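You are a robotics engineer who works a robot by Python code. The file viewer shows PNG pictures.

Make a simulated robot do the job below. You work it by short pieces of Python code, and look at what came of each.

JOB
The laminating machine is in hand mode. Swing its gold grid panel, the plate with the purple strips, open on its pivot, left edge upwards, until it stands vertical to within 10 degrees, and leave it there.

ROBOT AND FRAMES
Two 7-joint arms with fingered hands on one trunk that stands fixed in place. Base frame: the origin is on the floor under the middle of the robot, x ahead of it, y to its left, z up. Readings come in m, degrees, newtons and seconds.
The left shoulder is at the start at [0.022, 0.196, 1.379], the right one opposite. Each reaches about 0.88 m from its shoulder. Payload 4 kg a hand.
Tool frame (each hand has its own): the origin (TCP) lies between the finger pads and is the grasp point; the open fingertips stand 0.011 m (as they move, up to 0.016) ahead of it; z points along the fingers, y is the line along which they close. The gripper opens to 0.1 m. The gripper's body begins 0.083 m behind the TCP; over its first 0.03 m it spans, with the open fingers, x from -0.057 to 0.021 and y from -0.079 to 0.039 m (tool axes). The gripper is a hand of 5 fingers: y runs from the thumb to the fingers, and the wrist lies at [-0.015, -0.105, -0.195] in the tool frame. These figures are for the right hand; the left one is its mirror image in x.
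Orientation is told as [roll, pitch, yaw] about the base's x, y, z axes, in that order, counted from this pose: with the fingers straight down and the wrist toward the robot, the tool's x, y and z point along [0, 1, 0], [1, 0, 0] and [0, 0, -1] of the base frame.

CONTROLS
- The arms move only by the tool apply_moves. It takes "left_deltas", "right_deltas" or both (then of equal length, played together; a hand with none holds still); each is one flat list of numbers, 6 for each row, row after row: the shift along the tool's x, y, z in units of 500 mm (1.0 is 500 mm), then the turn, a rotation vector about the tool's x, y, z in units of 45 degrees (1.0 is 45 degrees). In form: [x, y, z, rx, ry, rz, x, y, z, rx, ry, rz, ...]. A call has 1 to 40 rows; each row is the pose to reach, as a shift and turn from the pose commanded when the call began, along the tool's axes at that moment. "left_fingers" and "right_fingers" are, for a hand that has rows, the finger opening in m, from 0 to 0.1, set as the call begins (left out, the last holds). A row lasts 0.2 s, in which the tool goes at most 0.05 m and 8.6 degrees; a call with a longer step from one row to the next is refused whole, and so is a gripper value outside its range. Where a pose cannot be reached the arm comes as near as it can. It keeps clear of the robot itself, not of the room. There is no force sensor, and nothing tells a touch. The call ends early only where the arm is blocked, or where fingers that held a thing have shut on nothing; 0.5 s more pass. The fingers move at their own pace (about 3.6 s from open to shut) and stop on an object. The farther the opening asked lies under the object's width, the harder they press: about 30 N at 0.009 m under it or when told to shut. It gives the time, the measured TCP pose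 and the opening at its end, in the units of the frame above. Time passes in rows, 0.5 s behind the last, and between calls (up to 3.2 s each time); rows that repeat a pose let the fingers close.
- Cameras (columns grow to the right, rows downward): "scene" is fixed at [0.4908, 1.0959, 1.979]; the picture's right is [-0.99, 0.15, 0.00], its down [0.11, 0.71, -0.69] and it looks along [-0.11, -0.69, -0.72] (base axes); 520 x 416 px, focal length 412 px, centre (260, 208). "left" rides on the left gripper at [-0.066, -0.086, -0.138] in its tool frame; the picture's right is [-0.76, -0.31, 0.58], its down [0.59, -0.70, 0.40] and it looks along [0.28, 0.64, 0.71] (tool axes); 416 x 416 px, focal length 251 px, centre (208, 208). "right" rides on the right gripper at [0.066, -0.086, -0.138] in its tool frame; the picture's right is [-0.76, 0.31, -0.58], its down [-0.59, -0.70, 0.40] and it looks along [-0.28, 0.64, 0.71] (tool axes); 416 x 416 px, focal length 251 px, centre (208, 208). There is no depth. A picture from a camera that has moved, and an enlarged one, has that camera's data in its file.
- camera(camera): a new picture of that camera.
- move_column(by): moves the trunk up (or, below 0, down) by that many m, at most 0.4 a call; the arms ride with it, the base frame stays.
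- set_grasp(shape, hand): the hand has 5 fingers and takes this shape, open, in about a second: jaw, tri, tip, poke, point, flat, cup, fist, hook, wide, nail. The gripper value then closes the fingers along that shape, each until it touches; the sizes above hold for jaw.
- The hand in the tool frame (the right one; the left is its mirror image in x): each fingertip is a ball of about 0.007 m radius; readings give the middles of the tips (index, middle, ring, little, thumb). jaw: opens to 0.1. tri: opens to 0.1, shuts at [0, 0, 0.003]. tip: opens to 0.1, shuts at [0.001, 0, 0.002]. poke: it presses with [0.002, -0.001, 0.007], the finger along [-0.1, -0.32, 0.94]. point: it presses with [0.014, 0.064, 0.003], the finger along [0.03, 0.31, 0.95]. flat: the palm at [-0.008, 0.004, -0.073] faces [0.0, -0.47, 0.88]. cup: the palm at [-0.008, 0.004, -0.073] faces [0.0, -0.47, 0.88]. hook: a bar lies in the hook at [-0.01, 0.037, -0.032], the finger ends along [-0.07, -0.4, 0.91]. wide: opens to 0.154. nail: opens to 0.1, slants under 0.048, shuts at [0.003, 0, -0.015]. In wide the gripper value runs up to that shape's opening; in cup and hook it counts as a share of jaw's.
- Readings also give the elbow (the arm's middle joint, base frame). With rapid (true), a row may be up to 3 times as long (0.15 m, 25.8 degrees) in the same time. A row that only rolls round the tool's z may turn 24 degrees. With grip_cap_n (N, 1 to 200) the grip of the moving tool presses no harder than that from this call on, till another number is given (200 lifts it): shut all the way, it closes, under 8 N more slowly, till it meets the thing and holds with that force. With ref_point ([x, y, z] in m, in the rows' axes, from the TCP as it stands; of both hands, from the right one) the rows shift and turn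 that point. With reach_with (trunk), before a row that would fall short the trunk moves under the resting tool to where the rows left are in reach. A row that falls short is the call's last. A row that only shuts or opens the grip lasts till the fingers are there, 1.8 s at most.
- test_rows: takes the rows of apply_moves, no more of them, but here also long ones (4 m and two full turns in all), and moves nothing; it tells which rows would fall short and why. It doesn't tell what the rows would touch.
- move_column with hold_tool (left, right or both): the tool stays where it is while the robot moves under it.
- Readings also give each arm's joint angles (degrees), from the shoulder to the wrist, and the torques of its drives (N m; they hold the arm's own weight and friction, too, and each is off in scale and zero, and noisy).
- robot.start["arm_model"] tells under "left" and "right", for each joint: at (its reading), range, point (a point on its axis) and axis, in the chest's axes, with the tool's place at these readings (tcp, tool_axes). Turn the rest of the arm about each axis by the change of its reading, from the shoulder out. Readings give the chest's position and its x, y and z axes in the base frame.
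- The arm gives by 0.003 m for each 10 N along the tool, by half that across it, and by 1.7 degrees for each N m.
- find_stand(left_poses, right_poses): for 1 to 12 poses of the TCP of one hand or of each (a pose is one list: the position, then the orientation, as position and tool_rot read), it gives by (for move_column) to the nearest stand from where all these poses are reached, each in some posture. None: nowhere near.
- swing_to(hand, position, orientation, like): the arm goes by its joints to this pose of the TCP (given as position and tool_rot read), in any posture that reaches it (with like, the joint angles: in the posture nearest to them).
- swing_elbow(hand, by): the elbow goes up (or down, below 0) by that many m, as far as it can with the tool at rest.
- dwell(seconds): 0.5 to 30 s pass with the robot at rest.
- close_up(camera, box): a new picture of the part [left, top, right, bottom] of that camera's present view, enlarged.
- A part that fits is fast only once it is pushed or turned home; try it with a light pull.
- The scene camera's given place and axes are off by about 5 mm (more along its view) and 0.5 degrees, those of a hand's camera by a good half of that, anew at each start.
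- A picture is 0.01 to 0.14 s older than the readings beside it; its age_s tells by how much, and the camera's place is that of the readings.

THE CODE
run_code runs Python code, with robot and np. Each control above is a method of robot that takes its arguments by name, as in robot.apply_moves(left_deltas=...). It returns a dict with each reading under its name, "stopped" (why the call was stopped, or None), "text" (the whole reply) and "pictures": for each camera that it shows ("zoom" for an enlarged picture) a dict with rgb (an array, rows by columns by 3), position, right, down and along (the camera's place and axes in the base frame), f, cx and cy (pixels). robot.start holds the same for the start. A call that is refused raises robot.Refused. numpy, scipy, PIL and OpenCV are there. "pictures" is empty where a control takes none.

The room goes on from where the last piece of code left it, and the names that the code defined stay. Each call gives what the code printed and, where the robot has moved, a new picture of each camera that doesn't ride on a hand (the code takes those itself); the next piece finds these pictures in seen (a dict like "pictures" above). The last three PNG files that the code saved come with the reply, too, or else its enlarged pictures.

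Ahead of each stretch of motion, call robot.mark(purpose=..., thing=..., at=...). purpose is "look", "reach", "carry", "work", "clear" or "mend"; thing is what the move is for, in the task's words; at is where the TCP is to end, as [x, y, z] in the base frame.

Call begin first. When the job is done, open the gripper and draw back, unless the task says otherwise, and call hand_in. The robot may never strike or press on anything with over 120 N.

Request:
begin()

```text
The code runs in /workdir/runs/start0.
clock: 0.0
left_position: [0.2681, 0.3628, 1.446]
left_tool_rot: [0.0, -0.1, 0.0]
left_opening: 0.0997
left_shape: jaw
left_fingertips: [[-0.0057, 0.0547, 0.0005], [0.0106, 0.0573, 0.005], [0.028, 0.058, -0.0004], [0.0428, 0.0529, -0.0209], [0.0003, -0.0572, 0.003]]
left_joint angles: [58.8, 110.7, -8.9, 127.1, 113.5, -88.8, 31.4]
left_joint torques: [1.33, 6.74, 4.95, -3.28, -0.34, 0.57, 0.03]
left_elbow: [-0.0624, 0.5181, 1.4645]
right_position: [0.4506, 0.0283, 1.4897]
right_tool_rot: [-0.1, 0.0, 0.0]
right_opening: 0.0999
right_shape: jaw
right_fingertips: [[0.0057, 0.055, 0.0001], [-0.0111, 0.0572, 0.0035], [-0.0277, 0.0571, -0.0004], [-0.0435, 0.0525, -0.021], [-0.0003, -0.0583, 0.0028]]
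right_joint angles: [124.6, 19.0, -78.2, 95.0, -91.7, 101.0, -104.4]
right_joint torques: [14.1, 0.85, 7.23, -2.7, -0.74, -0.27, 0.05]
right_elbow: [0.2933, -0.2823, 1.5714]
trunk travel left (down, up): [-0.576, 0.171]
chest position: [0.0015, 0.0012, 1.3795]
chest axes: [[1.0, -0.0001, -0.0075], [0.0001, 1.0, -0.0001], [0.0075, 0.0001, 1.0]]
at 0 s; pictures: scene
```

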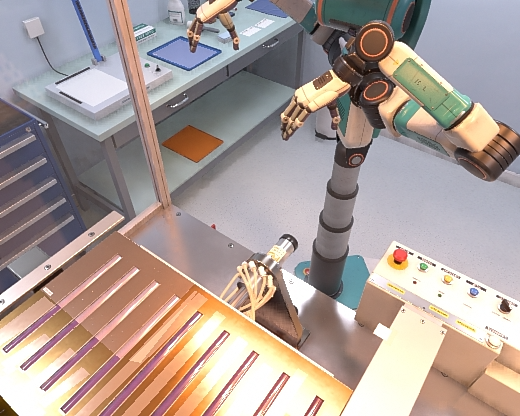

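```python
from PIL import Image
import json
print(robot.start.keys())
print(json.dumps(robot.start['arm_model'],indent=0,default=str)[:4000])
def sv(p,name,s=2):
    im=Image.fromarray(p['rgb'].astype(np.uint8)); im=im.resize((im.width*s,im.height*s),Image.LANCZOS); im.save(name)
P={}
for c in ['scene','left','right']:
    r=robot.camera(camera=c); p=r['pictures'][c]; P[c]=p
    print(c,{k:v for k,v in p.items() if k!='rgb'})
    sv(p,c+'.png')
```

```text
dict_keys(['stopped', 'text', 'clock', 'left_position', 'left_tool_rot', 'left_opening', 'left_shape', 'left_fingertips', 'left_joint angles', 'left_joint torques', 'left_elbow', 'right_position', 'right_tool_rot', 'right_opening', 'right_shape', 'right_fingertips', 'right_joint angles', 'right_joint torques', 'right_elbow', 'trunk travel left (down, up)', 'chest position', 'chest axes', 'pictures', 'arm_model'])
{
"left": {
"at": [
58.76,
110.72,
-8.94,
127.12,
113.46,
-88.84,
31.38
],
"range": [
[
-66.0,
170.0
],
[
-23.0,
147.0
],
[
-147.0,
147.0
],
[
2.0,
144.0
],
[
-164.0,
164.0
],
[
-115.0,
115.0
],
[
-172.0,
172.0
]
],
"point": [
[
0.0196,
0.125,
0.0003
],
[
0.0196,
0.196,
0.0003
],
[
-0.0116,
0.2923,
0.0192
],
[
-0.0649,
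0.5187,
0.0867
],
[
0.0094,
0.4896,
0.1562
],
[
0.158,
0.3774,
0.2646
],
[
0.1915,
0.3774,
0.2209
]
],
"axis": [
[
0.0,
-1.0,
-0.0001
],
[
0.5184,
-0.0001,
0.8551
],
[
0.3026,
-0.9353,
-0.1835
],
[
0.7095,
0.3496,
-0.6119
],
[
-0.6901,
0.5206,
-0.5028
],
[
-0.4134,
-0.8537,
-0.3166
],
[
-0.6079,
-0.0001,
0.794
]
],
"slides": [
false,
false,
false,
false,
false,
false,
false
],
"tcp": [
0.2647,
0.3625,
0.0704
],
"tool_axes": [
[
0.0,
1.0,
0.0001
],
[
1.0,
0.0,
0.0076
],
[
0.0076,
0.0001,
-1.0
]
]
},
"right": {
"at": [
124.6,
18.97,
-78.24,
95.01,
-91.75,
101.04,
-104.4
],
"range": [
[
-66.0,
170.0
],
[
-23.0,
147.0
],
[
-147.0,
147.0
],
[
2.0,
144.0
],
[
-164.0,
164.0
],
[
-115.0,
115.0
],
[
-172.0,
172.0
]
],
"point": [
[
0.0196,
-0.1254,
0.0003
],
[
0.0196,
-0.1964,
0.0003
],
[
0.0997,
-0.2299,
0.0556
],
[
0.2911,
-0.2798,
0.1952
],
[
0.323,
-0.1908,
0.2429
],
[
0.3397,
0.014,
0.3076
],
[
0.3731,
0.014,
0.2639
]
],
"axis": [
[
0.0,
-1.0,
-0.0001
],
[
0.5681,
0.0001,
-0.823
],
[
0.7783,
-0.3251,
0.5372
],
[
-0.6107,
-0.1928,
0.7681
],
[
0.0777,
0.9506,
0.3004
],
[
-0.7691,
0.2489,
-0.5887
],
[
0.6078,
-0.0001,
-0.7941
]
],
"slides": [
false,
false,
false,
false,
false,
false,
false
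],
"tcp": [
0.4464,
0.029,
0.1134
],
"tool_axes": [
[
0.0002,
1.0,
0.0
],
[
1.0,
-0.0002,
0.0076
],
[
0.0076,
0.0,
-1.0
]
]
}
}
scene {'position': array([0.4908, 1.0959, 1.979 ]), 'right': array([-0.9882,  0.1534,  0.    ]), 'down': array([ 0.1103,  0.7106, -0.6949]), 'along': array([-0.1066, -0.6866, -0.7191]), 'f': 412.4, 'cx': 260.0, 'cy': 208.0, 'age_s': 0.101}
left {'position': array([0.182 , 0.296 , 1.5849]), 'right': array([-0.3068, -0.757 , -0.5769]), 'down': array([-0.7031,  0.5887, -0.3988]), 'along': array([ 0.6415,  0.2832, -0.7129]), 'f': 250.6, 'cx': 208.0, 'cy': 208.0, 'age_s': 0.083}
right {'position': array([0.3633, 0.0947, 1.6283]), 'right': array([ 0.3057, -0.7575,  0.5768]), 'down': array([-0.7044, -0.5875, -0.3983]), 'along': array([ 0.6407, -0.2845, -0.7132]), 'f': 250.6, 'cx': 208.0, 'cy': 208.0, 'age_s': 0.084}
at 0 s; pictures: scene.png, left.png, right.png
```

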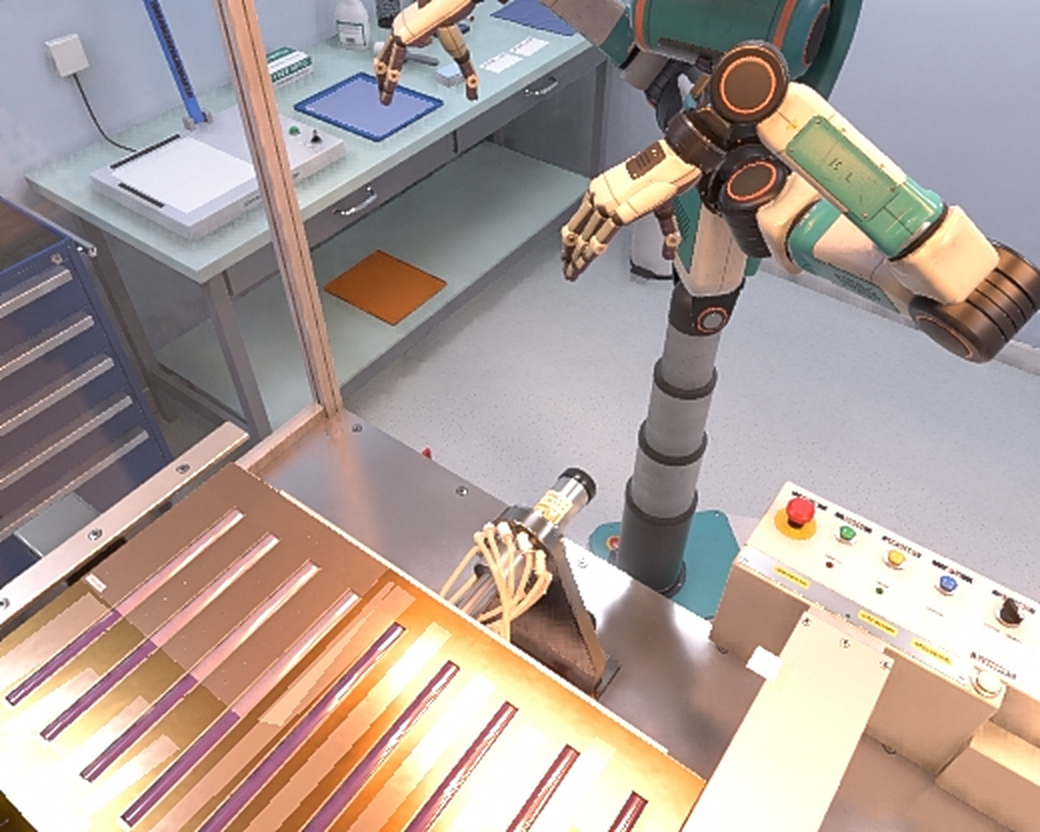

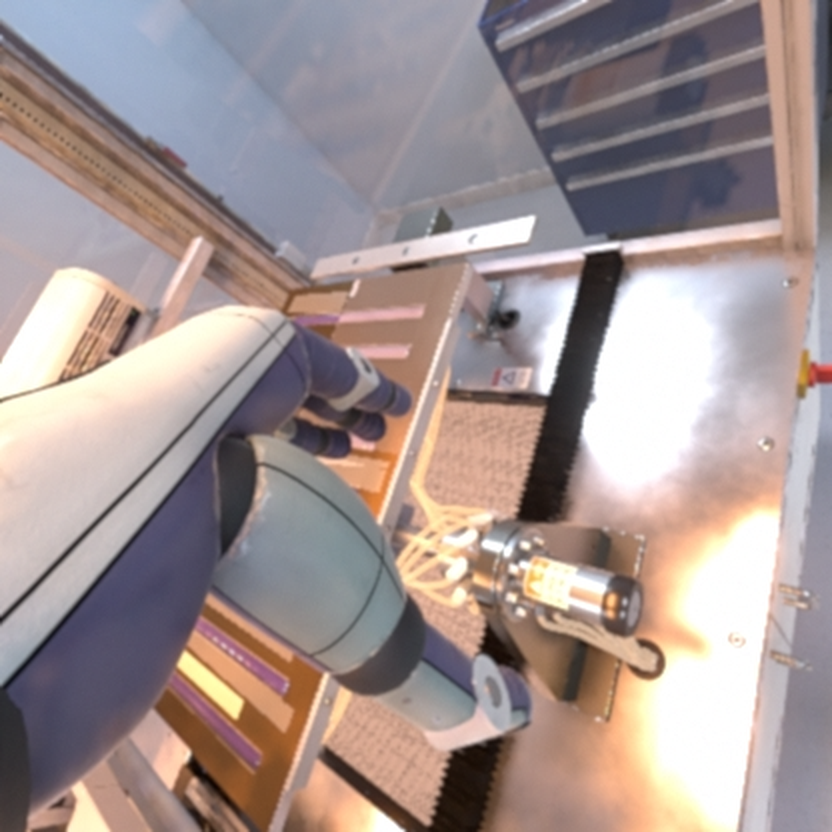

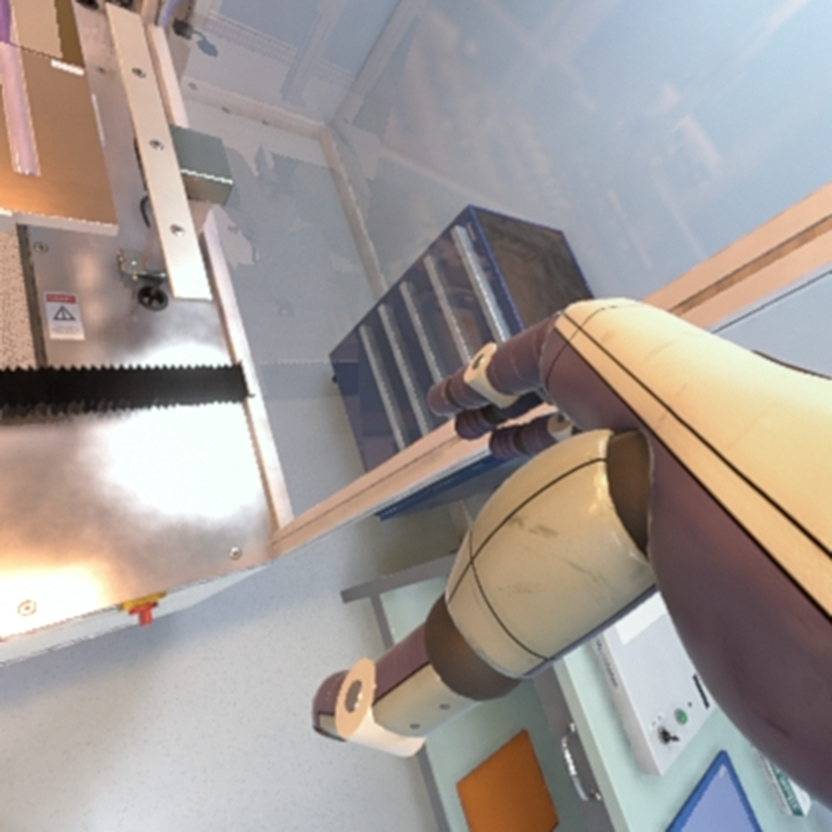

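```python
Z={}
def cu(c,box,name,s=2):
    r=robot.close_up(camera=c,box=box); p=r['pictures']['zoom']; Z[name]=p
    print(name,p['rgb'].shape,{k:v for k,v in p.items() if k!='rgb'})
    sv(p,name+'.png',s); return p
cu('scene',[0,190,200,350],'s1')
cu('scene',[180,210,380,370],'s2')
cu('scene',[300,240,520,416],'s3')
```

```text
s1 (416, 520, 3) {'position': array([0.4908, 1.0959, 1.979 ]), 'right': array([-0.9882,  0.1534,  0.    ]), 'down': array([ 0.1103,  0.7106, -0.6949]), 'along': array([-0.1066, -0.6866, -0.7191]), 'f': 1072.3, 'cx': 676.0, 'cy': 46.8, 'age_s': 0.101}
s2 (416, 520, 3) {'position': array([0.4908, 1.0959, 1.979 ]), 'right': array([-0.9882,  0.1534,  0.    ]), 'down': array([ 0.1103,  0.7106, -0.6949]), 'along': array([-0.1066, -0.6866, -0.7191]), 'f': 1072.3, 'cx': 208.0, 'cy': -5.2, 'age_s': 0.101}
s3 (416, 520, 3) {'position': array([0.4908, 1.0959, 1.979 ]), 'right': array([-0.9882,  0.1534,  0.    ]), 'down': array([ 0.1103,  0.7106, -0.6949]), 'along': array([-0.1066, -0.6866, -0.7191]), 'f': 974.8, 'cx': -94.5, 'cy': -75.6, 'age_s': 0.101}
at 0 s; pictures: s1.png, s2.png, s3.png
```

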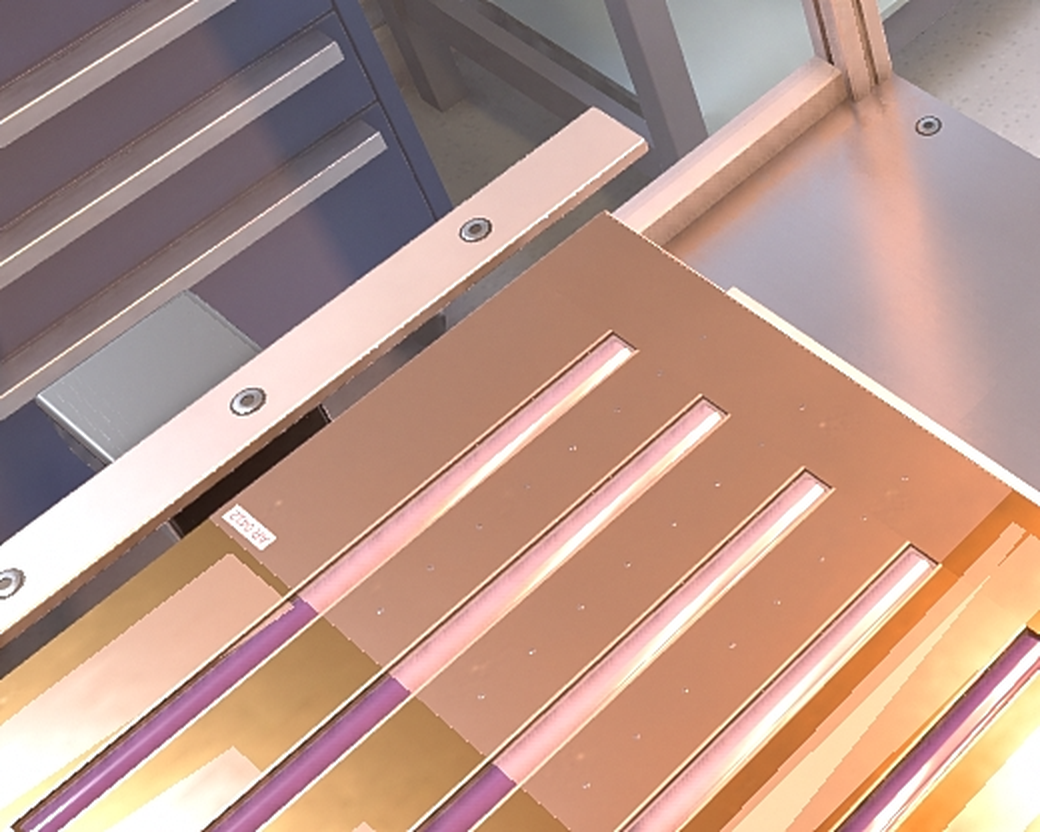

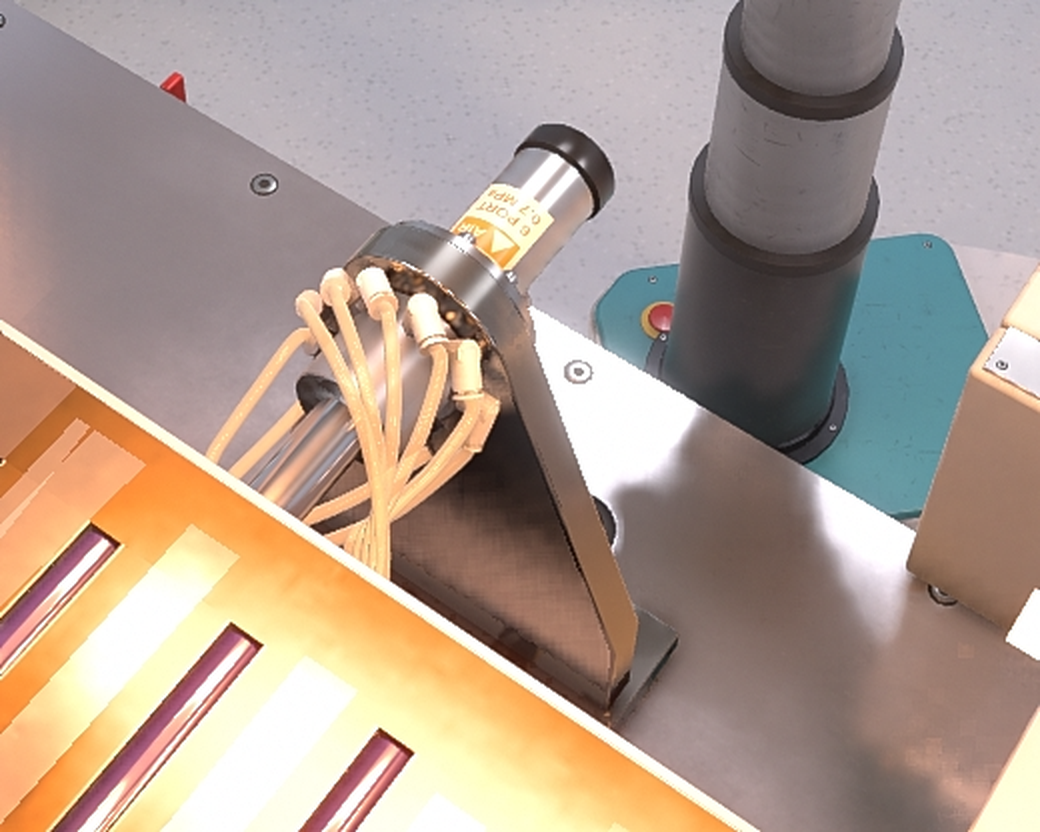

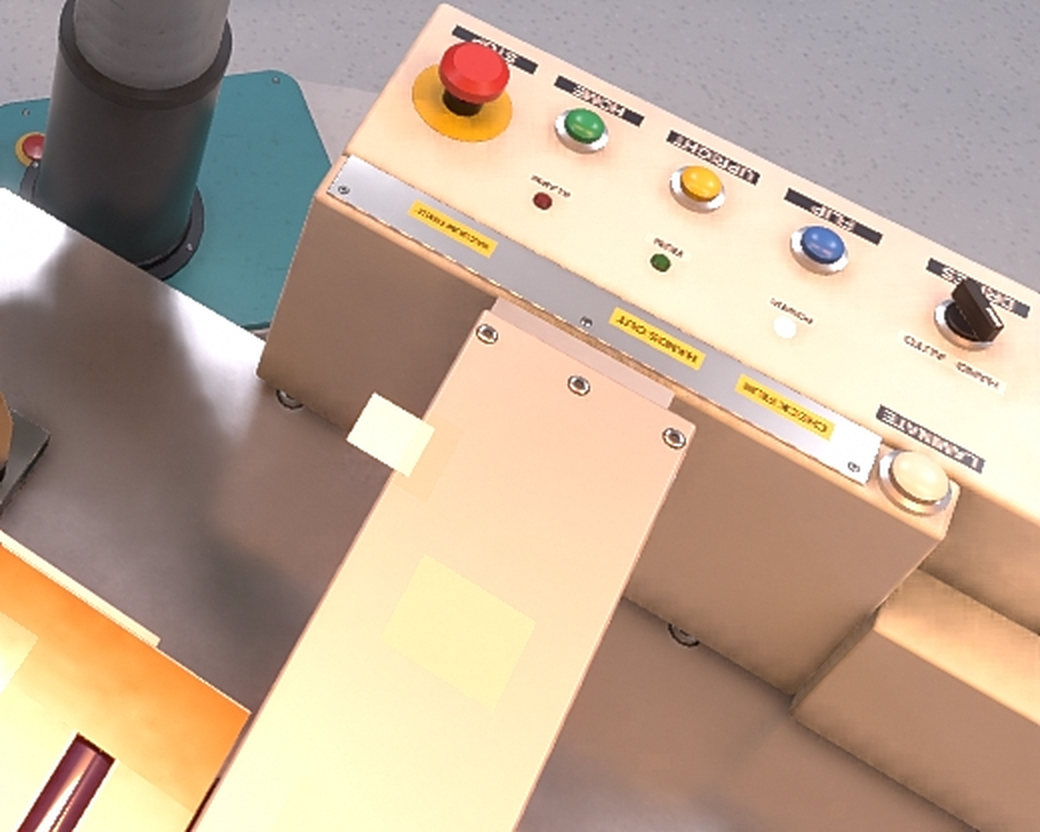

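```python
cu('left',[140,90,300,250],'l1')
cu('left',[180,230,340,390],'l2')
cu('left',[20,256,180,416],'l3')
```

```text
l1 (416, 416, 3) {'position': array([0.182 , 0.296 , 1.5849]), 'right': array([-0.3068, -0.757 , -0.5769]), 'down': array([-0.7031,  0.5887, -0.3988]), 'along': array([ 0.6415,  0.2832, -0.7129]), 'f': 651.6, 'cx': 176.8, 'cy': 306.8, 'age_s': 0.083}
l2 (416, 416, 3) {'position': array([0.182 , 0.296 , 1.5849]), 'right': array([-0.3068, -0.757 , -0.5769]), 'down': array([-0.7031,  0.5887, -0.3988]), 'along': array([ 0.6415,  0.2832, -0.7129]), 'f': 651.6, 'cx': 72.8, 'cy': -57.2, 'age_s': 0.083}
l3 (416, 416, 3) {'position': array([0.182 , 0.296 , 1.5849]), 'right': array([-0.3068, -0.757 , -0.5769]), 'down': array([-0.7031,  0.5887, -0.3988]), 'along': array([ 0.6415,  0.2832, -0.7129]), 'f': 651.6, 'cx': 488.8, 'cy': -124.8, 'age_s': 0.083}
at 0 s; pictures: l1.png, l2.png, l3.png
```

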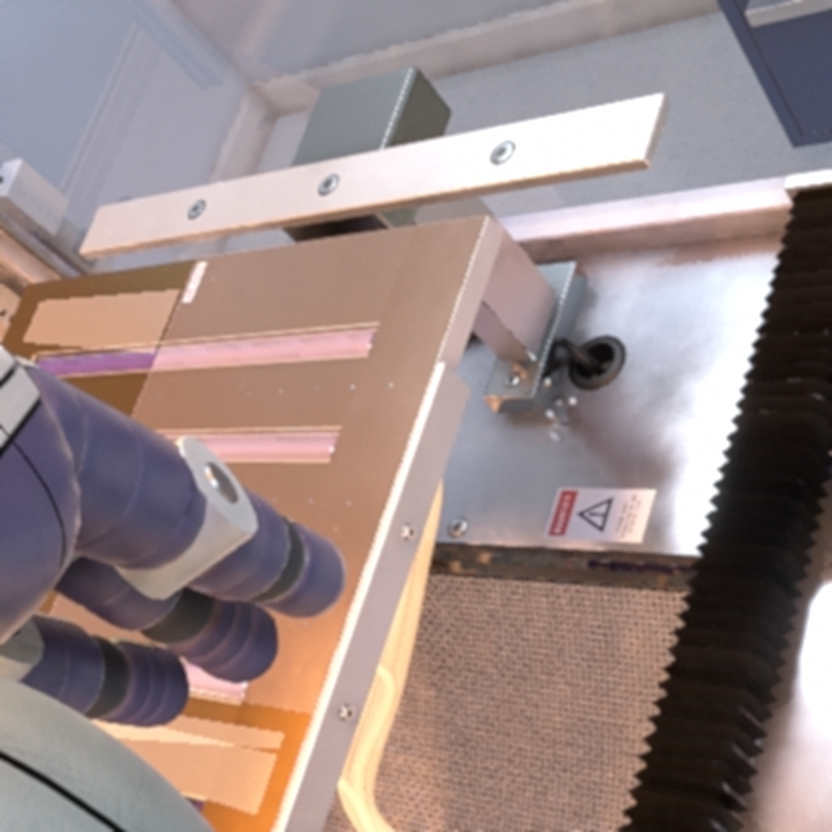

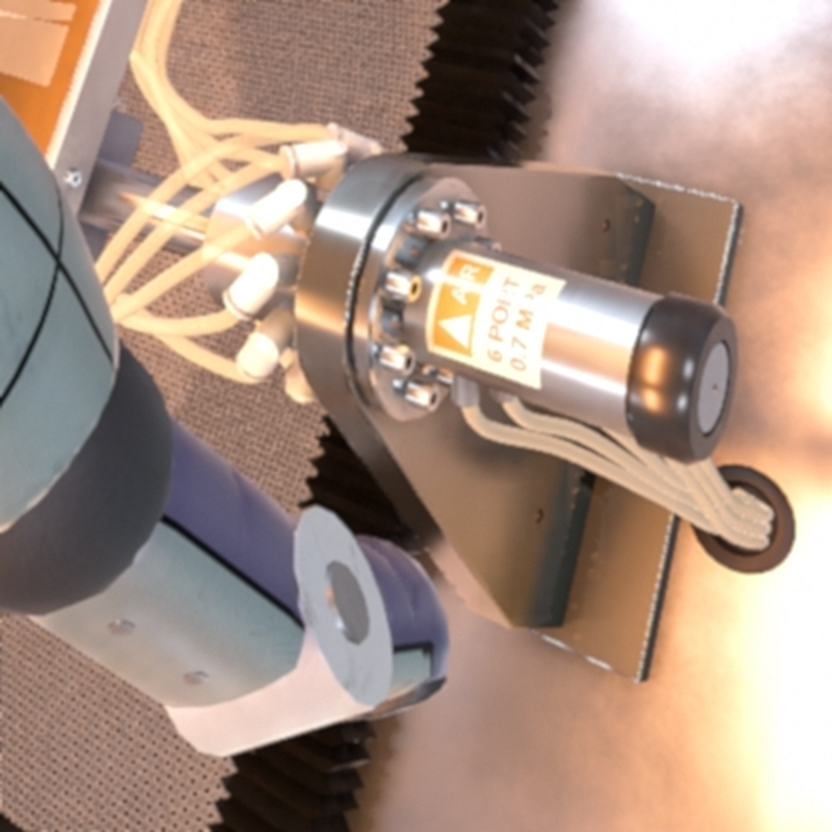

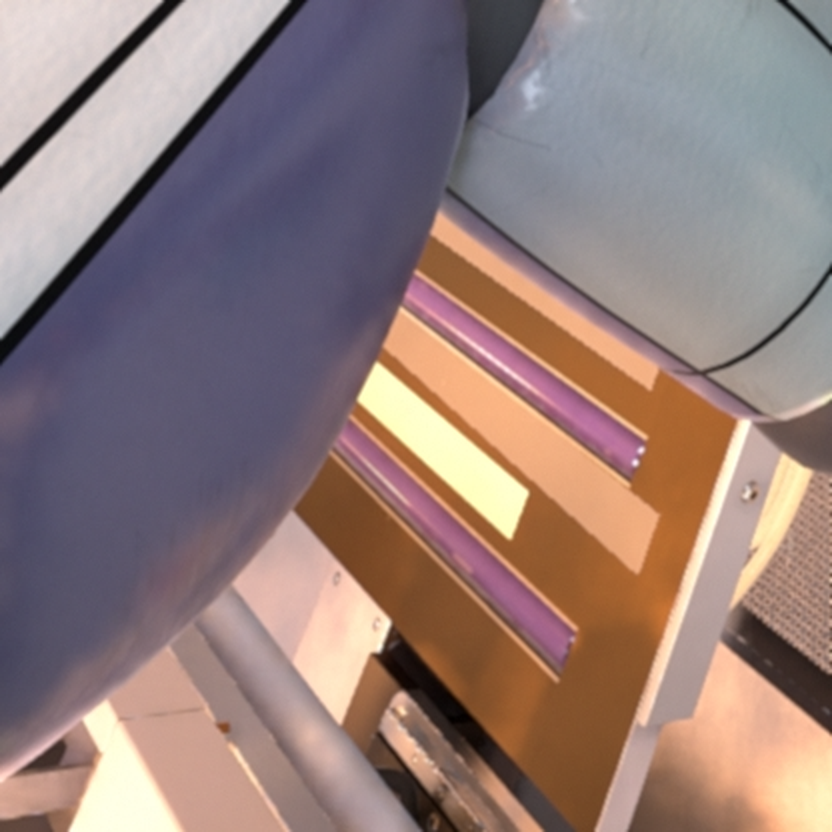

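```python
cu('right',[0,0,180,180],'r1')
cu('right',[0,170,180,350],'r2')
cu('left',[0,0,220,220],'l4')
```

```text
r1 (416, 416, 3) {'position': array([0.3633, 0.0947, 1.6283]), 'right': array([ 0.3057, -0.7575,  0.5768]), 'down': array([-0.7044, -0.5875, -0.3983]), 'along': array([ 0.6407, -0.2845, -0.7132]), 'f': 579.2, 'cx': 480.7, 'cy': 480.7, 'age_s': 0.084}
r2 (416, 416, 3) {'position': array([0.3633, 0.0947, 1.6283]), 'right': array([ 0.3057, -0.7575,  0.5768]), 'down': array([-0.7044, -0.5875, -0.3983]), 'along': array([ 0.6407, -0.2845, -0.7132]), 'f': 579.2, 'cx': 480.7, 'cy': 87.8, 'age_s': 0.084}
l4 (416, 416, 3) {'position': array([0.182 , 0.296 , 1.5849]), 'right': array([-0.3068, -0.757 , -0.5769]), 'down': array([-0.7031,  0.5887, -0.3988]), 'along': array([ 0.6415,  0.2832, -0.7129]), 'f': 473.9, 'cx': 393.3, 'cy': 393.3, 'age_s': 0.083}
at 0 s; pictures: r1.png, r2.png, l4.png
```

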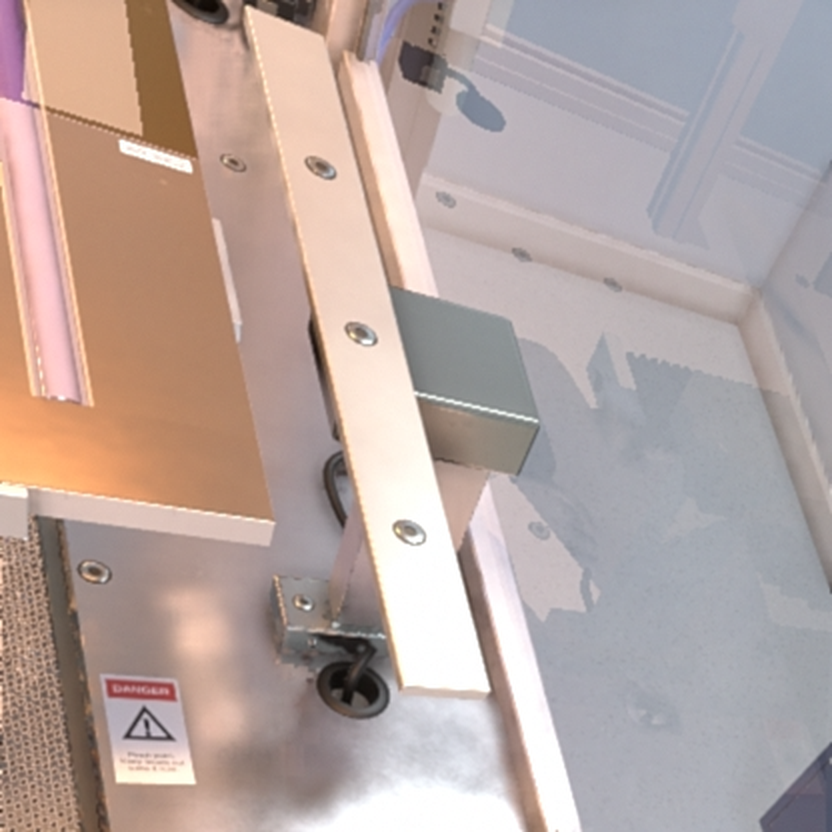

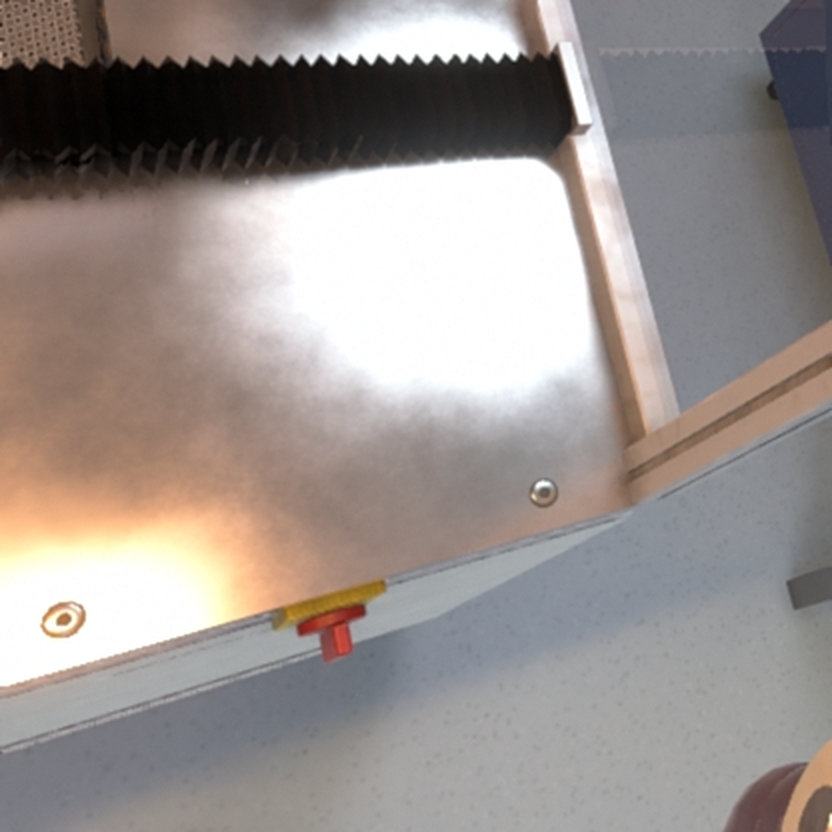

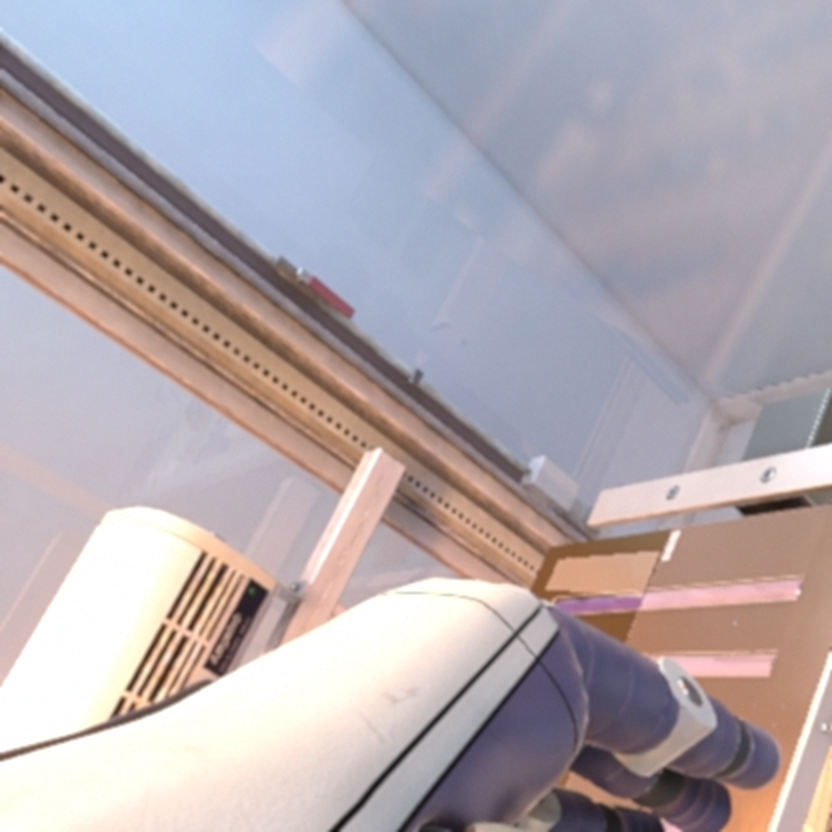

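```python
np.set_printoptions(precision=4,suppress=True,linewidth=150)
Z.update(P)
def ray(n,u,v,s=2):
    p=Z[n]; d=p['along']+p['right']*(u/s-p['cx'])/p['f']+p['down']*(v/s-p['cy'])/p['f']
    return np.array(p['position']),d/np.linalg.norm(d)
def tri(*obs):
    A=np.zeros((3,3));b=np.zeros(3);R=[ray(*o) for o in obs]
    for o,d in R:
        M=np.eye(3)-np.outer(d,d);A+=M;b+=M@o
    X=np.linalg.solve(A,b)
    return X,np.array([np.linalg.norm(np.cross(X-o,d)) for o,d in R])
def onz(n,u,v,z):
    o,d=ray(n,u,v); return o+d*(z-o[2])/d[2]
def proj(n,X,s=2):
    p=Z[n]; d=np.array(X)-p['position']; w=d@p['along']
    return np.array([s*(p['cx']+p['f']*(d@p['right'])/w),s*(p['cy']+p['f']*(d@p['down'])/w)])
T={}
T['cornerNR']=tri(('s1',607,211),('l1',487,216),('r1',273,521))
T['railscrew1']=tri(('s1',475,229),('l1',502,152),('r1',409,532))
T['railscrew2']=tri(('s1',247,401),('l1',328,184),('r1',361,333))
T['railscrew3']=tri(('s1',5,583),('l1',196,209),('r1',320,167))
T['railcorner']=tri(('s1',593,107),('l1',664,94),('r1',488,690))
T['slot1a']=tri(('s1',612,331),('l1',380,322),('r1',93,405))
T['label']=tri(('s1',249,527),('l1',195,282),('r1',156,156))
T['barend']=tri(('s1',733,287),('l1',446,363),('r1',27,492))
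T['deckscrew1']=tri(('s1',928,125),('left',789,283),('r2',543,492))
T['deckscrew2']=tri(('s2',264,184),('left',766,444),('r2',63,619))
T['deckscrew3']=tri(('s2',578,371),('left',737,639))
T['barendL']=tri(('s3',160,639),('l3',647,725))
T['slotL']=tri(('s3',115,759),('l3',558,682))
T['airtri']=tri(('s2',500,245),('l2',455,332))
for k,v in T.items(): print(k,v)
```

```text
cornerNR (array([0.7631, 0.3112, 1.129 ]), array([0.0017, 0.0036, 0.0023]))
railscrew1 (array([0.8421, 0.2834, 1.0955]), array([0.0025, 0.0041, 0.0021]))
railscrew2 (array([0.9411, 0.3822, 1.0953]), array([0.0023, 0.004 , 0.002 ]))
railscrew3 (array([1.0319, 0.4739, 1.0955]), array([0.0025, 0.0044, 0.0022]))
railcorner (array([0.7881, 0.1983, 1.0938]), array([0.0025, 0.0042, 0.0021]))
slot1a (array([0.754 , 0.3917, 1.1288]), array([0.0013, 0.003 , 0.002 ]))
label (array([0.9087, 0.4836, 1.1293]), array([0.0021, 0.0039, 0.002 ]))
barend (array([0.6953, 0.3727, 1.1283]), array([0.0019, 0.0035, 0.0019]))
deckscrew1 (array([ 0.6351, -0.0391,  0.8036]), array([0.0029, 0.0056, 0.0036]))
deckscrew2 (array([0.4491, 0.1461, 0.8028]), array([0.0025, 0.0038, 0.0028]))
deckscrew3 (array([0.2648, 0.3328, 0.8062]), array([0.0012, 0.0012]))
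barendL (array([0.2859, 0.7803, 1.1268]), array([0.0016, 0.0016]))
slotL (array([0.3178, 0.827 , 1.1289]), array([0.0026, 0.0026]))
airtri (array([0.3445, 0.4448, 1.1015]), array([0.002, 0.002]))
at 0 s; pictures: none, as the robot has not moved
```

```python
ang=np.radians(45.0)
A_=np.array([np.cos(ang),np.sin(ang),0]);L_=np.array([-np.sin(ang),np.cos(ang),0]);U_=np.array([0,0,1.])
M=np.array([A_,L_,U_])
def m(X): return M@np.array(X)
def b(X): return M.T@np.array(X)
for k,v in T.items(): print(k,m(v[0]))
print('shoulders',m([0.022,0.196,1.379]),m([0.022,-0.196,1.379]))
print('hands',m([0.2681, 0.3628, 1.446]),m([0.4506, 0.0283, 1.4897]),'scenecam',m(P['scene']['position']))
zt=1.129
for nm,o in dict(NR=('s1',607,211),NL=('s3',251,712),Ledge=('s3',217,778),Ledge2=('s3',187,830),barL=('s3',160,639),barR=('s1',733,287),far=('scene',0,792),far2=('scene',40,830),farR=('l1',22,287),NRl=('l1',487,216),Ledge_l=('l3',297,513),Ledge_l2=('l3',574,828),front_l=('l3',600,828)).items():
    print(nm,m(onz(*o,zt)))
cu('scene',[300,340,395,416],'s4')
cu('left',[90,326,180,416],'l5')
cu('scene',[0,316,125,416],'s5')
```

```text
cornerNR [ 0.7596 -0.3195  1.129 ]
railscrew1 [ 0.7959 -0.395   1.0955]
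railscrew2 [ 0.9357 -0.3952  1.0953]
railscrew3 [ 1.0648 -0.3946  1.0955]
railcorner [ 0.6975 -0.417   1.0938]
slot1a [ 0.8102 -0.2562  1.1288]
label [ 0.9845 -0.3006  1.1293]
barend [ 0.7552 -0.2281  1.1283]
deckscrew1 [ 0.4214 -0.4767  0.8036]
deckscrew2 [ 0.4209 -0.2142  0.8028]
deckscrew3 [0.4226 0.0481 0.8062]
barendL [0.7539 0.3496 1.1268]
slotL [0.8096 0.3601 1.1289]
airtri [0.5581 0.0709 1.1015]
shoulders [0.1541 0.123  1.379 ] [-0.123  -0.1541  1.379 ]
hands [0.4461 0.067  1.446 ] [ 0.3386 -0.2986  1.4897] scenecam [1.122  0.4279 1.979 ]
NR [ 0.7582 -0.3213  1.129 ]
NL [0.7601 0.3948 1.129 ]
Ledge [0.7925 0.3957 1.129 ]
Ledge2 [0.8177 0.3954 1.129 ]
barL [0.7557 0.3484 1.129 ]
barR [ 0.7543 -0.2298  1.129 ]
far [ 1.1842 -0.1675  1.129 ]
far2 [ 1.1809 -0.1029  1.129 ]
farR [ 1.1845 -0.3118  1.129 ]
NRl [ 0.7597 -0.3152  1.129 ]
Ledge_l [1.0444 0.3969 1.129 ]
Ledge_l2 [0.7706 0.3975 1.129 ]
front_l [0.7571 0.39   1.129 ]
s4 (416, 520, 3) {'position': array([0.4908, 1.0959, 1.979 ]), 'right': array([-0.9882,  0.1534,  0.    ]), 'down': array([ 0.1103,  0.7106, -0.6949]), 'along': array([-0.1066, -0.6866, -0.7191]), 'f': 2257.5, 'cx': -218.9, 'cy': -722.5, 'age_s': 0.101}
l5 (416, 416, 3) {'position': array([0.182 , 0.296 , 1.5849]), 'right': array([-0.3068, -0.757 , -0.5769]), 'down': array([-0.7031,  0.5887, -0.3988]), 'along': array([ 0.6415,  0.2832, -0.7129]), 'f': 1158.5, 'cx': 545.4, 'cy': -545.4, 'age_s': 0.083}
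s5 (416, 520, 3) {'position': array([0.4908, 1.0959, 1.979 ]), 'right': array([-0.9882,  0.1534,  0.    ]), 'down': array([ 0.1103,  0.7106, -0.6949]), 'along': array([-0.1066, -0.6866, -0.7191]), 'f': 1715.7, 'cx': 1081.6, 'cy': -449.3, 'age_s': 0.101}
at 0 s; pictures: s4.png, l5.png, s5.png
```

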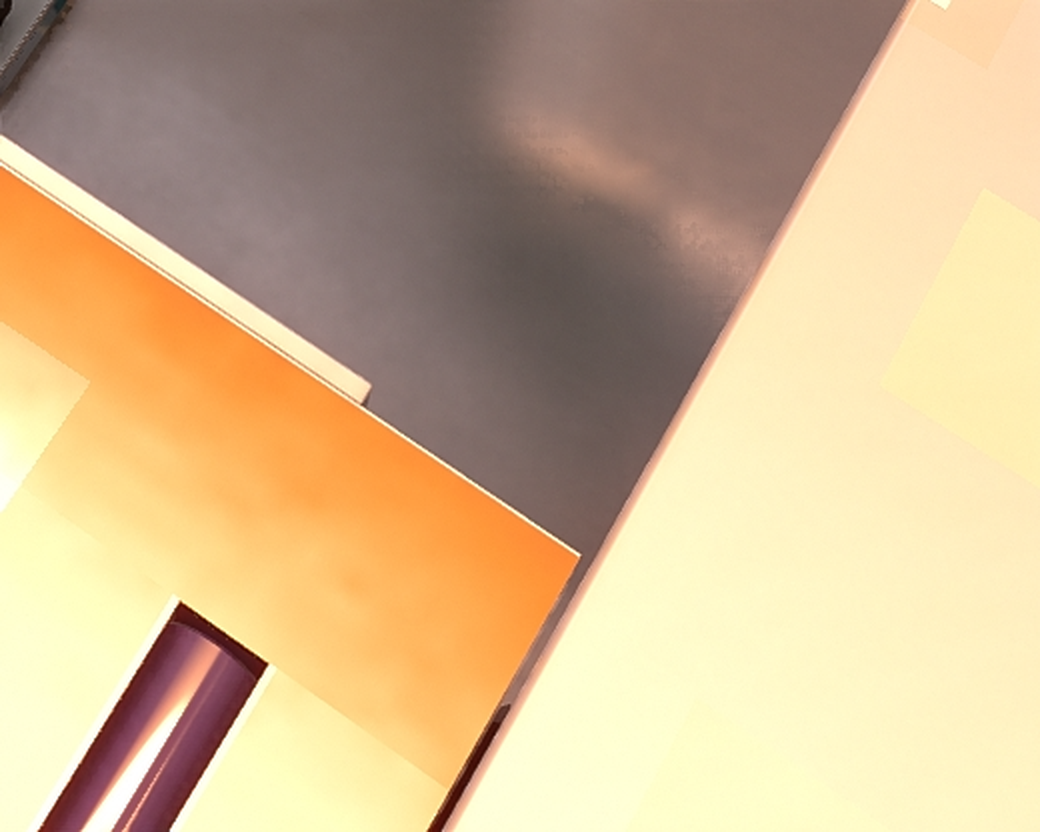

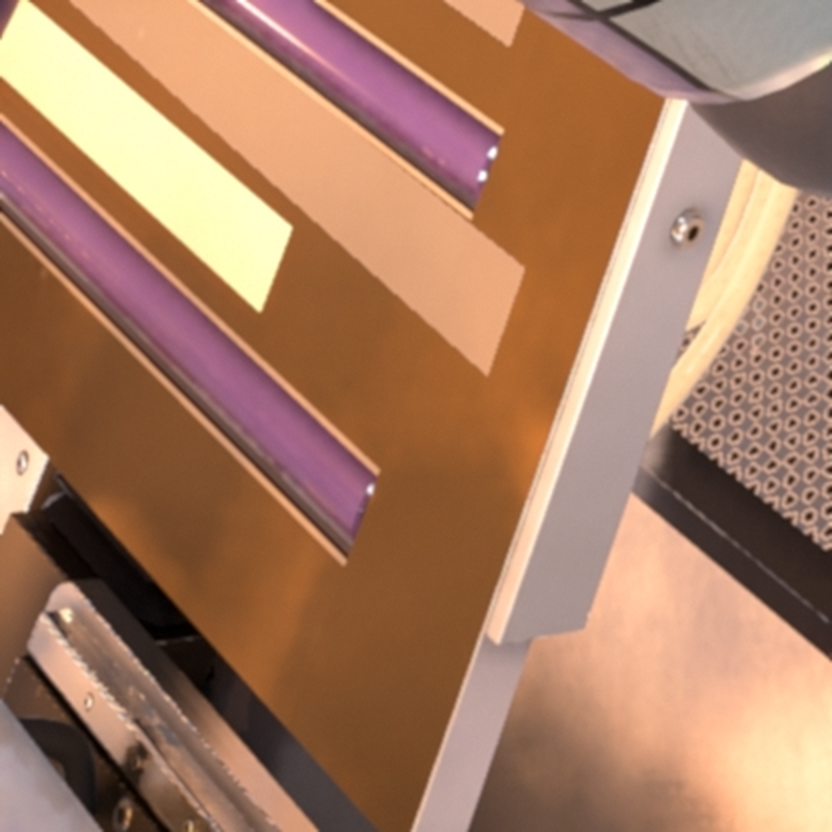

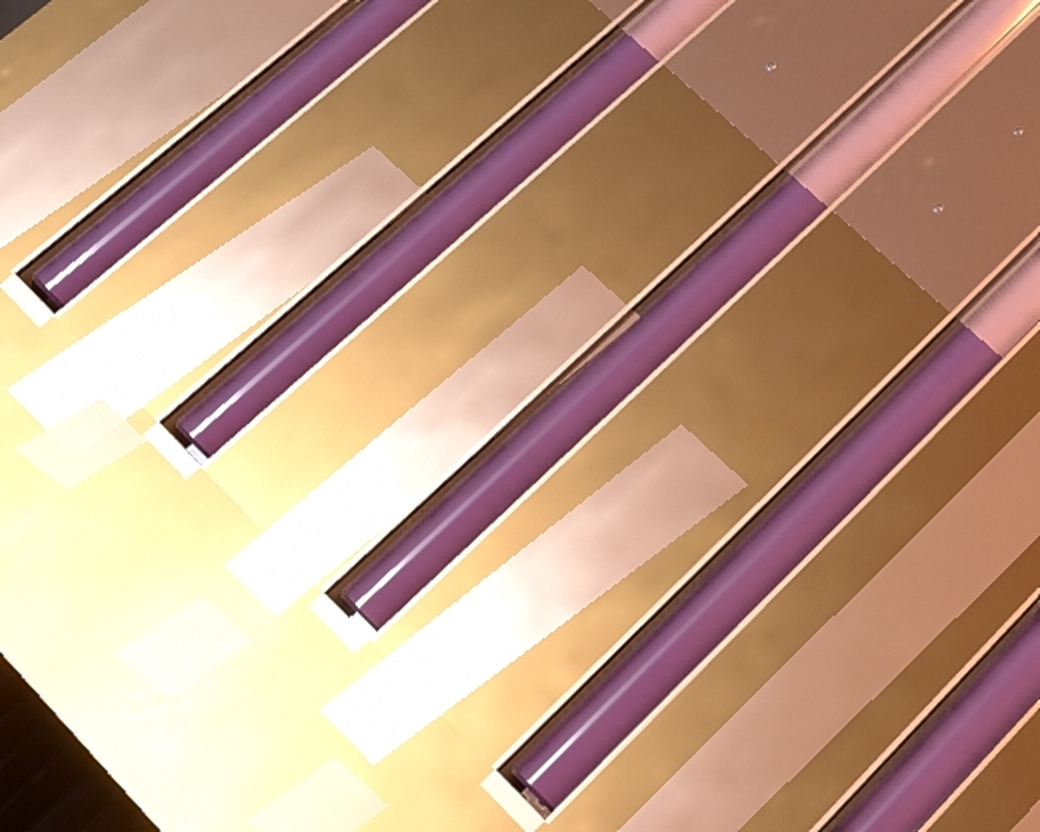

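```python
cu('scene',[215,225,325,313],'s6')
cu('left',[250,265,330,345],'l6')
cu('left',[180,235,260,315],'l7')
```

```text
s6 (416, 520, 3) {'position': array([0.4908, 1.0959, 1.979 ]), 'right': array([-0.9882,  0.1534,  0.    ]), 'down': array([ 0.1103,  0.7106, -0.6949]), 'along': array([-0.1066, -0.6866, -0.7191]), 'f': 1949.6, 'cx': 212.7, 'cy': -80.4, 'age_s': 0.101}
l6 (416, 416, 3) {'position': array([0.182 , 0.296 , 1.5849]), 'right': array([-0.3068, -0.757 , -0.5769]), 'down': array([-0.7031,  0.5887, -0.3988]), 'along': array([ 0.6415,  0.2832, -0.7129]), 'f': 1303.3, 'cx': -218.4, 'cy': -296.4, 'age_s': 0.083}
l7 (416, 416, 3) {'position': array([0.182 , 0.296 , 1.5849]), 'right': array([-0.3068, -0.757 , -0.5769]), 'down': array([-0.7031,  0.5887, -0.3988]), 'along': array([ 0.6415,  0.2832, -0.7129]), 'f': 1303.3, 'cx': 145.6, 'cy': -140.4, 'age_s': 0.083}
at 0 s; pictures: s6.png, l6.png, l7.png
```

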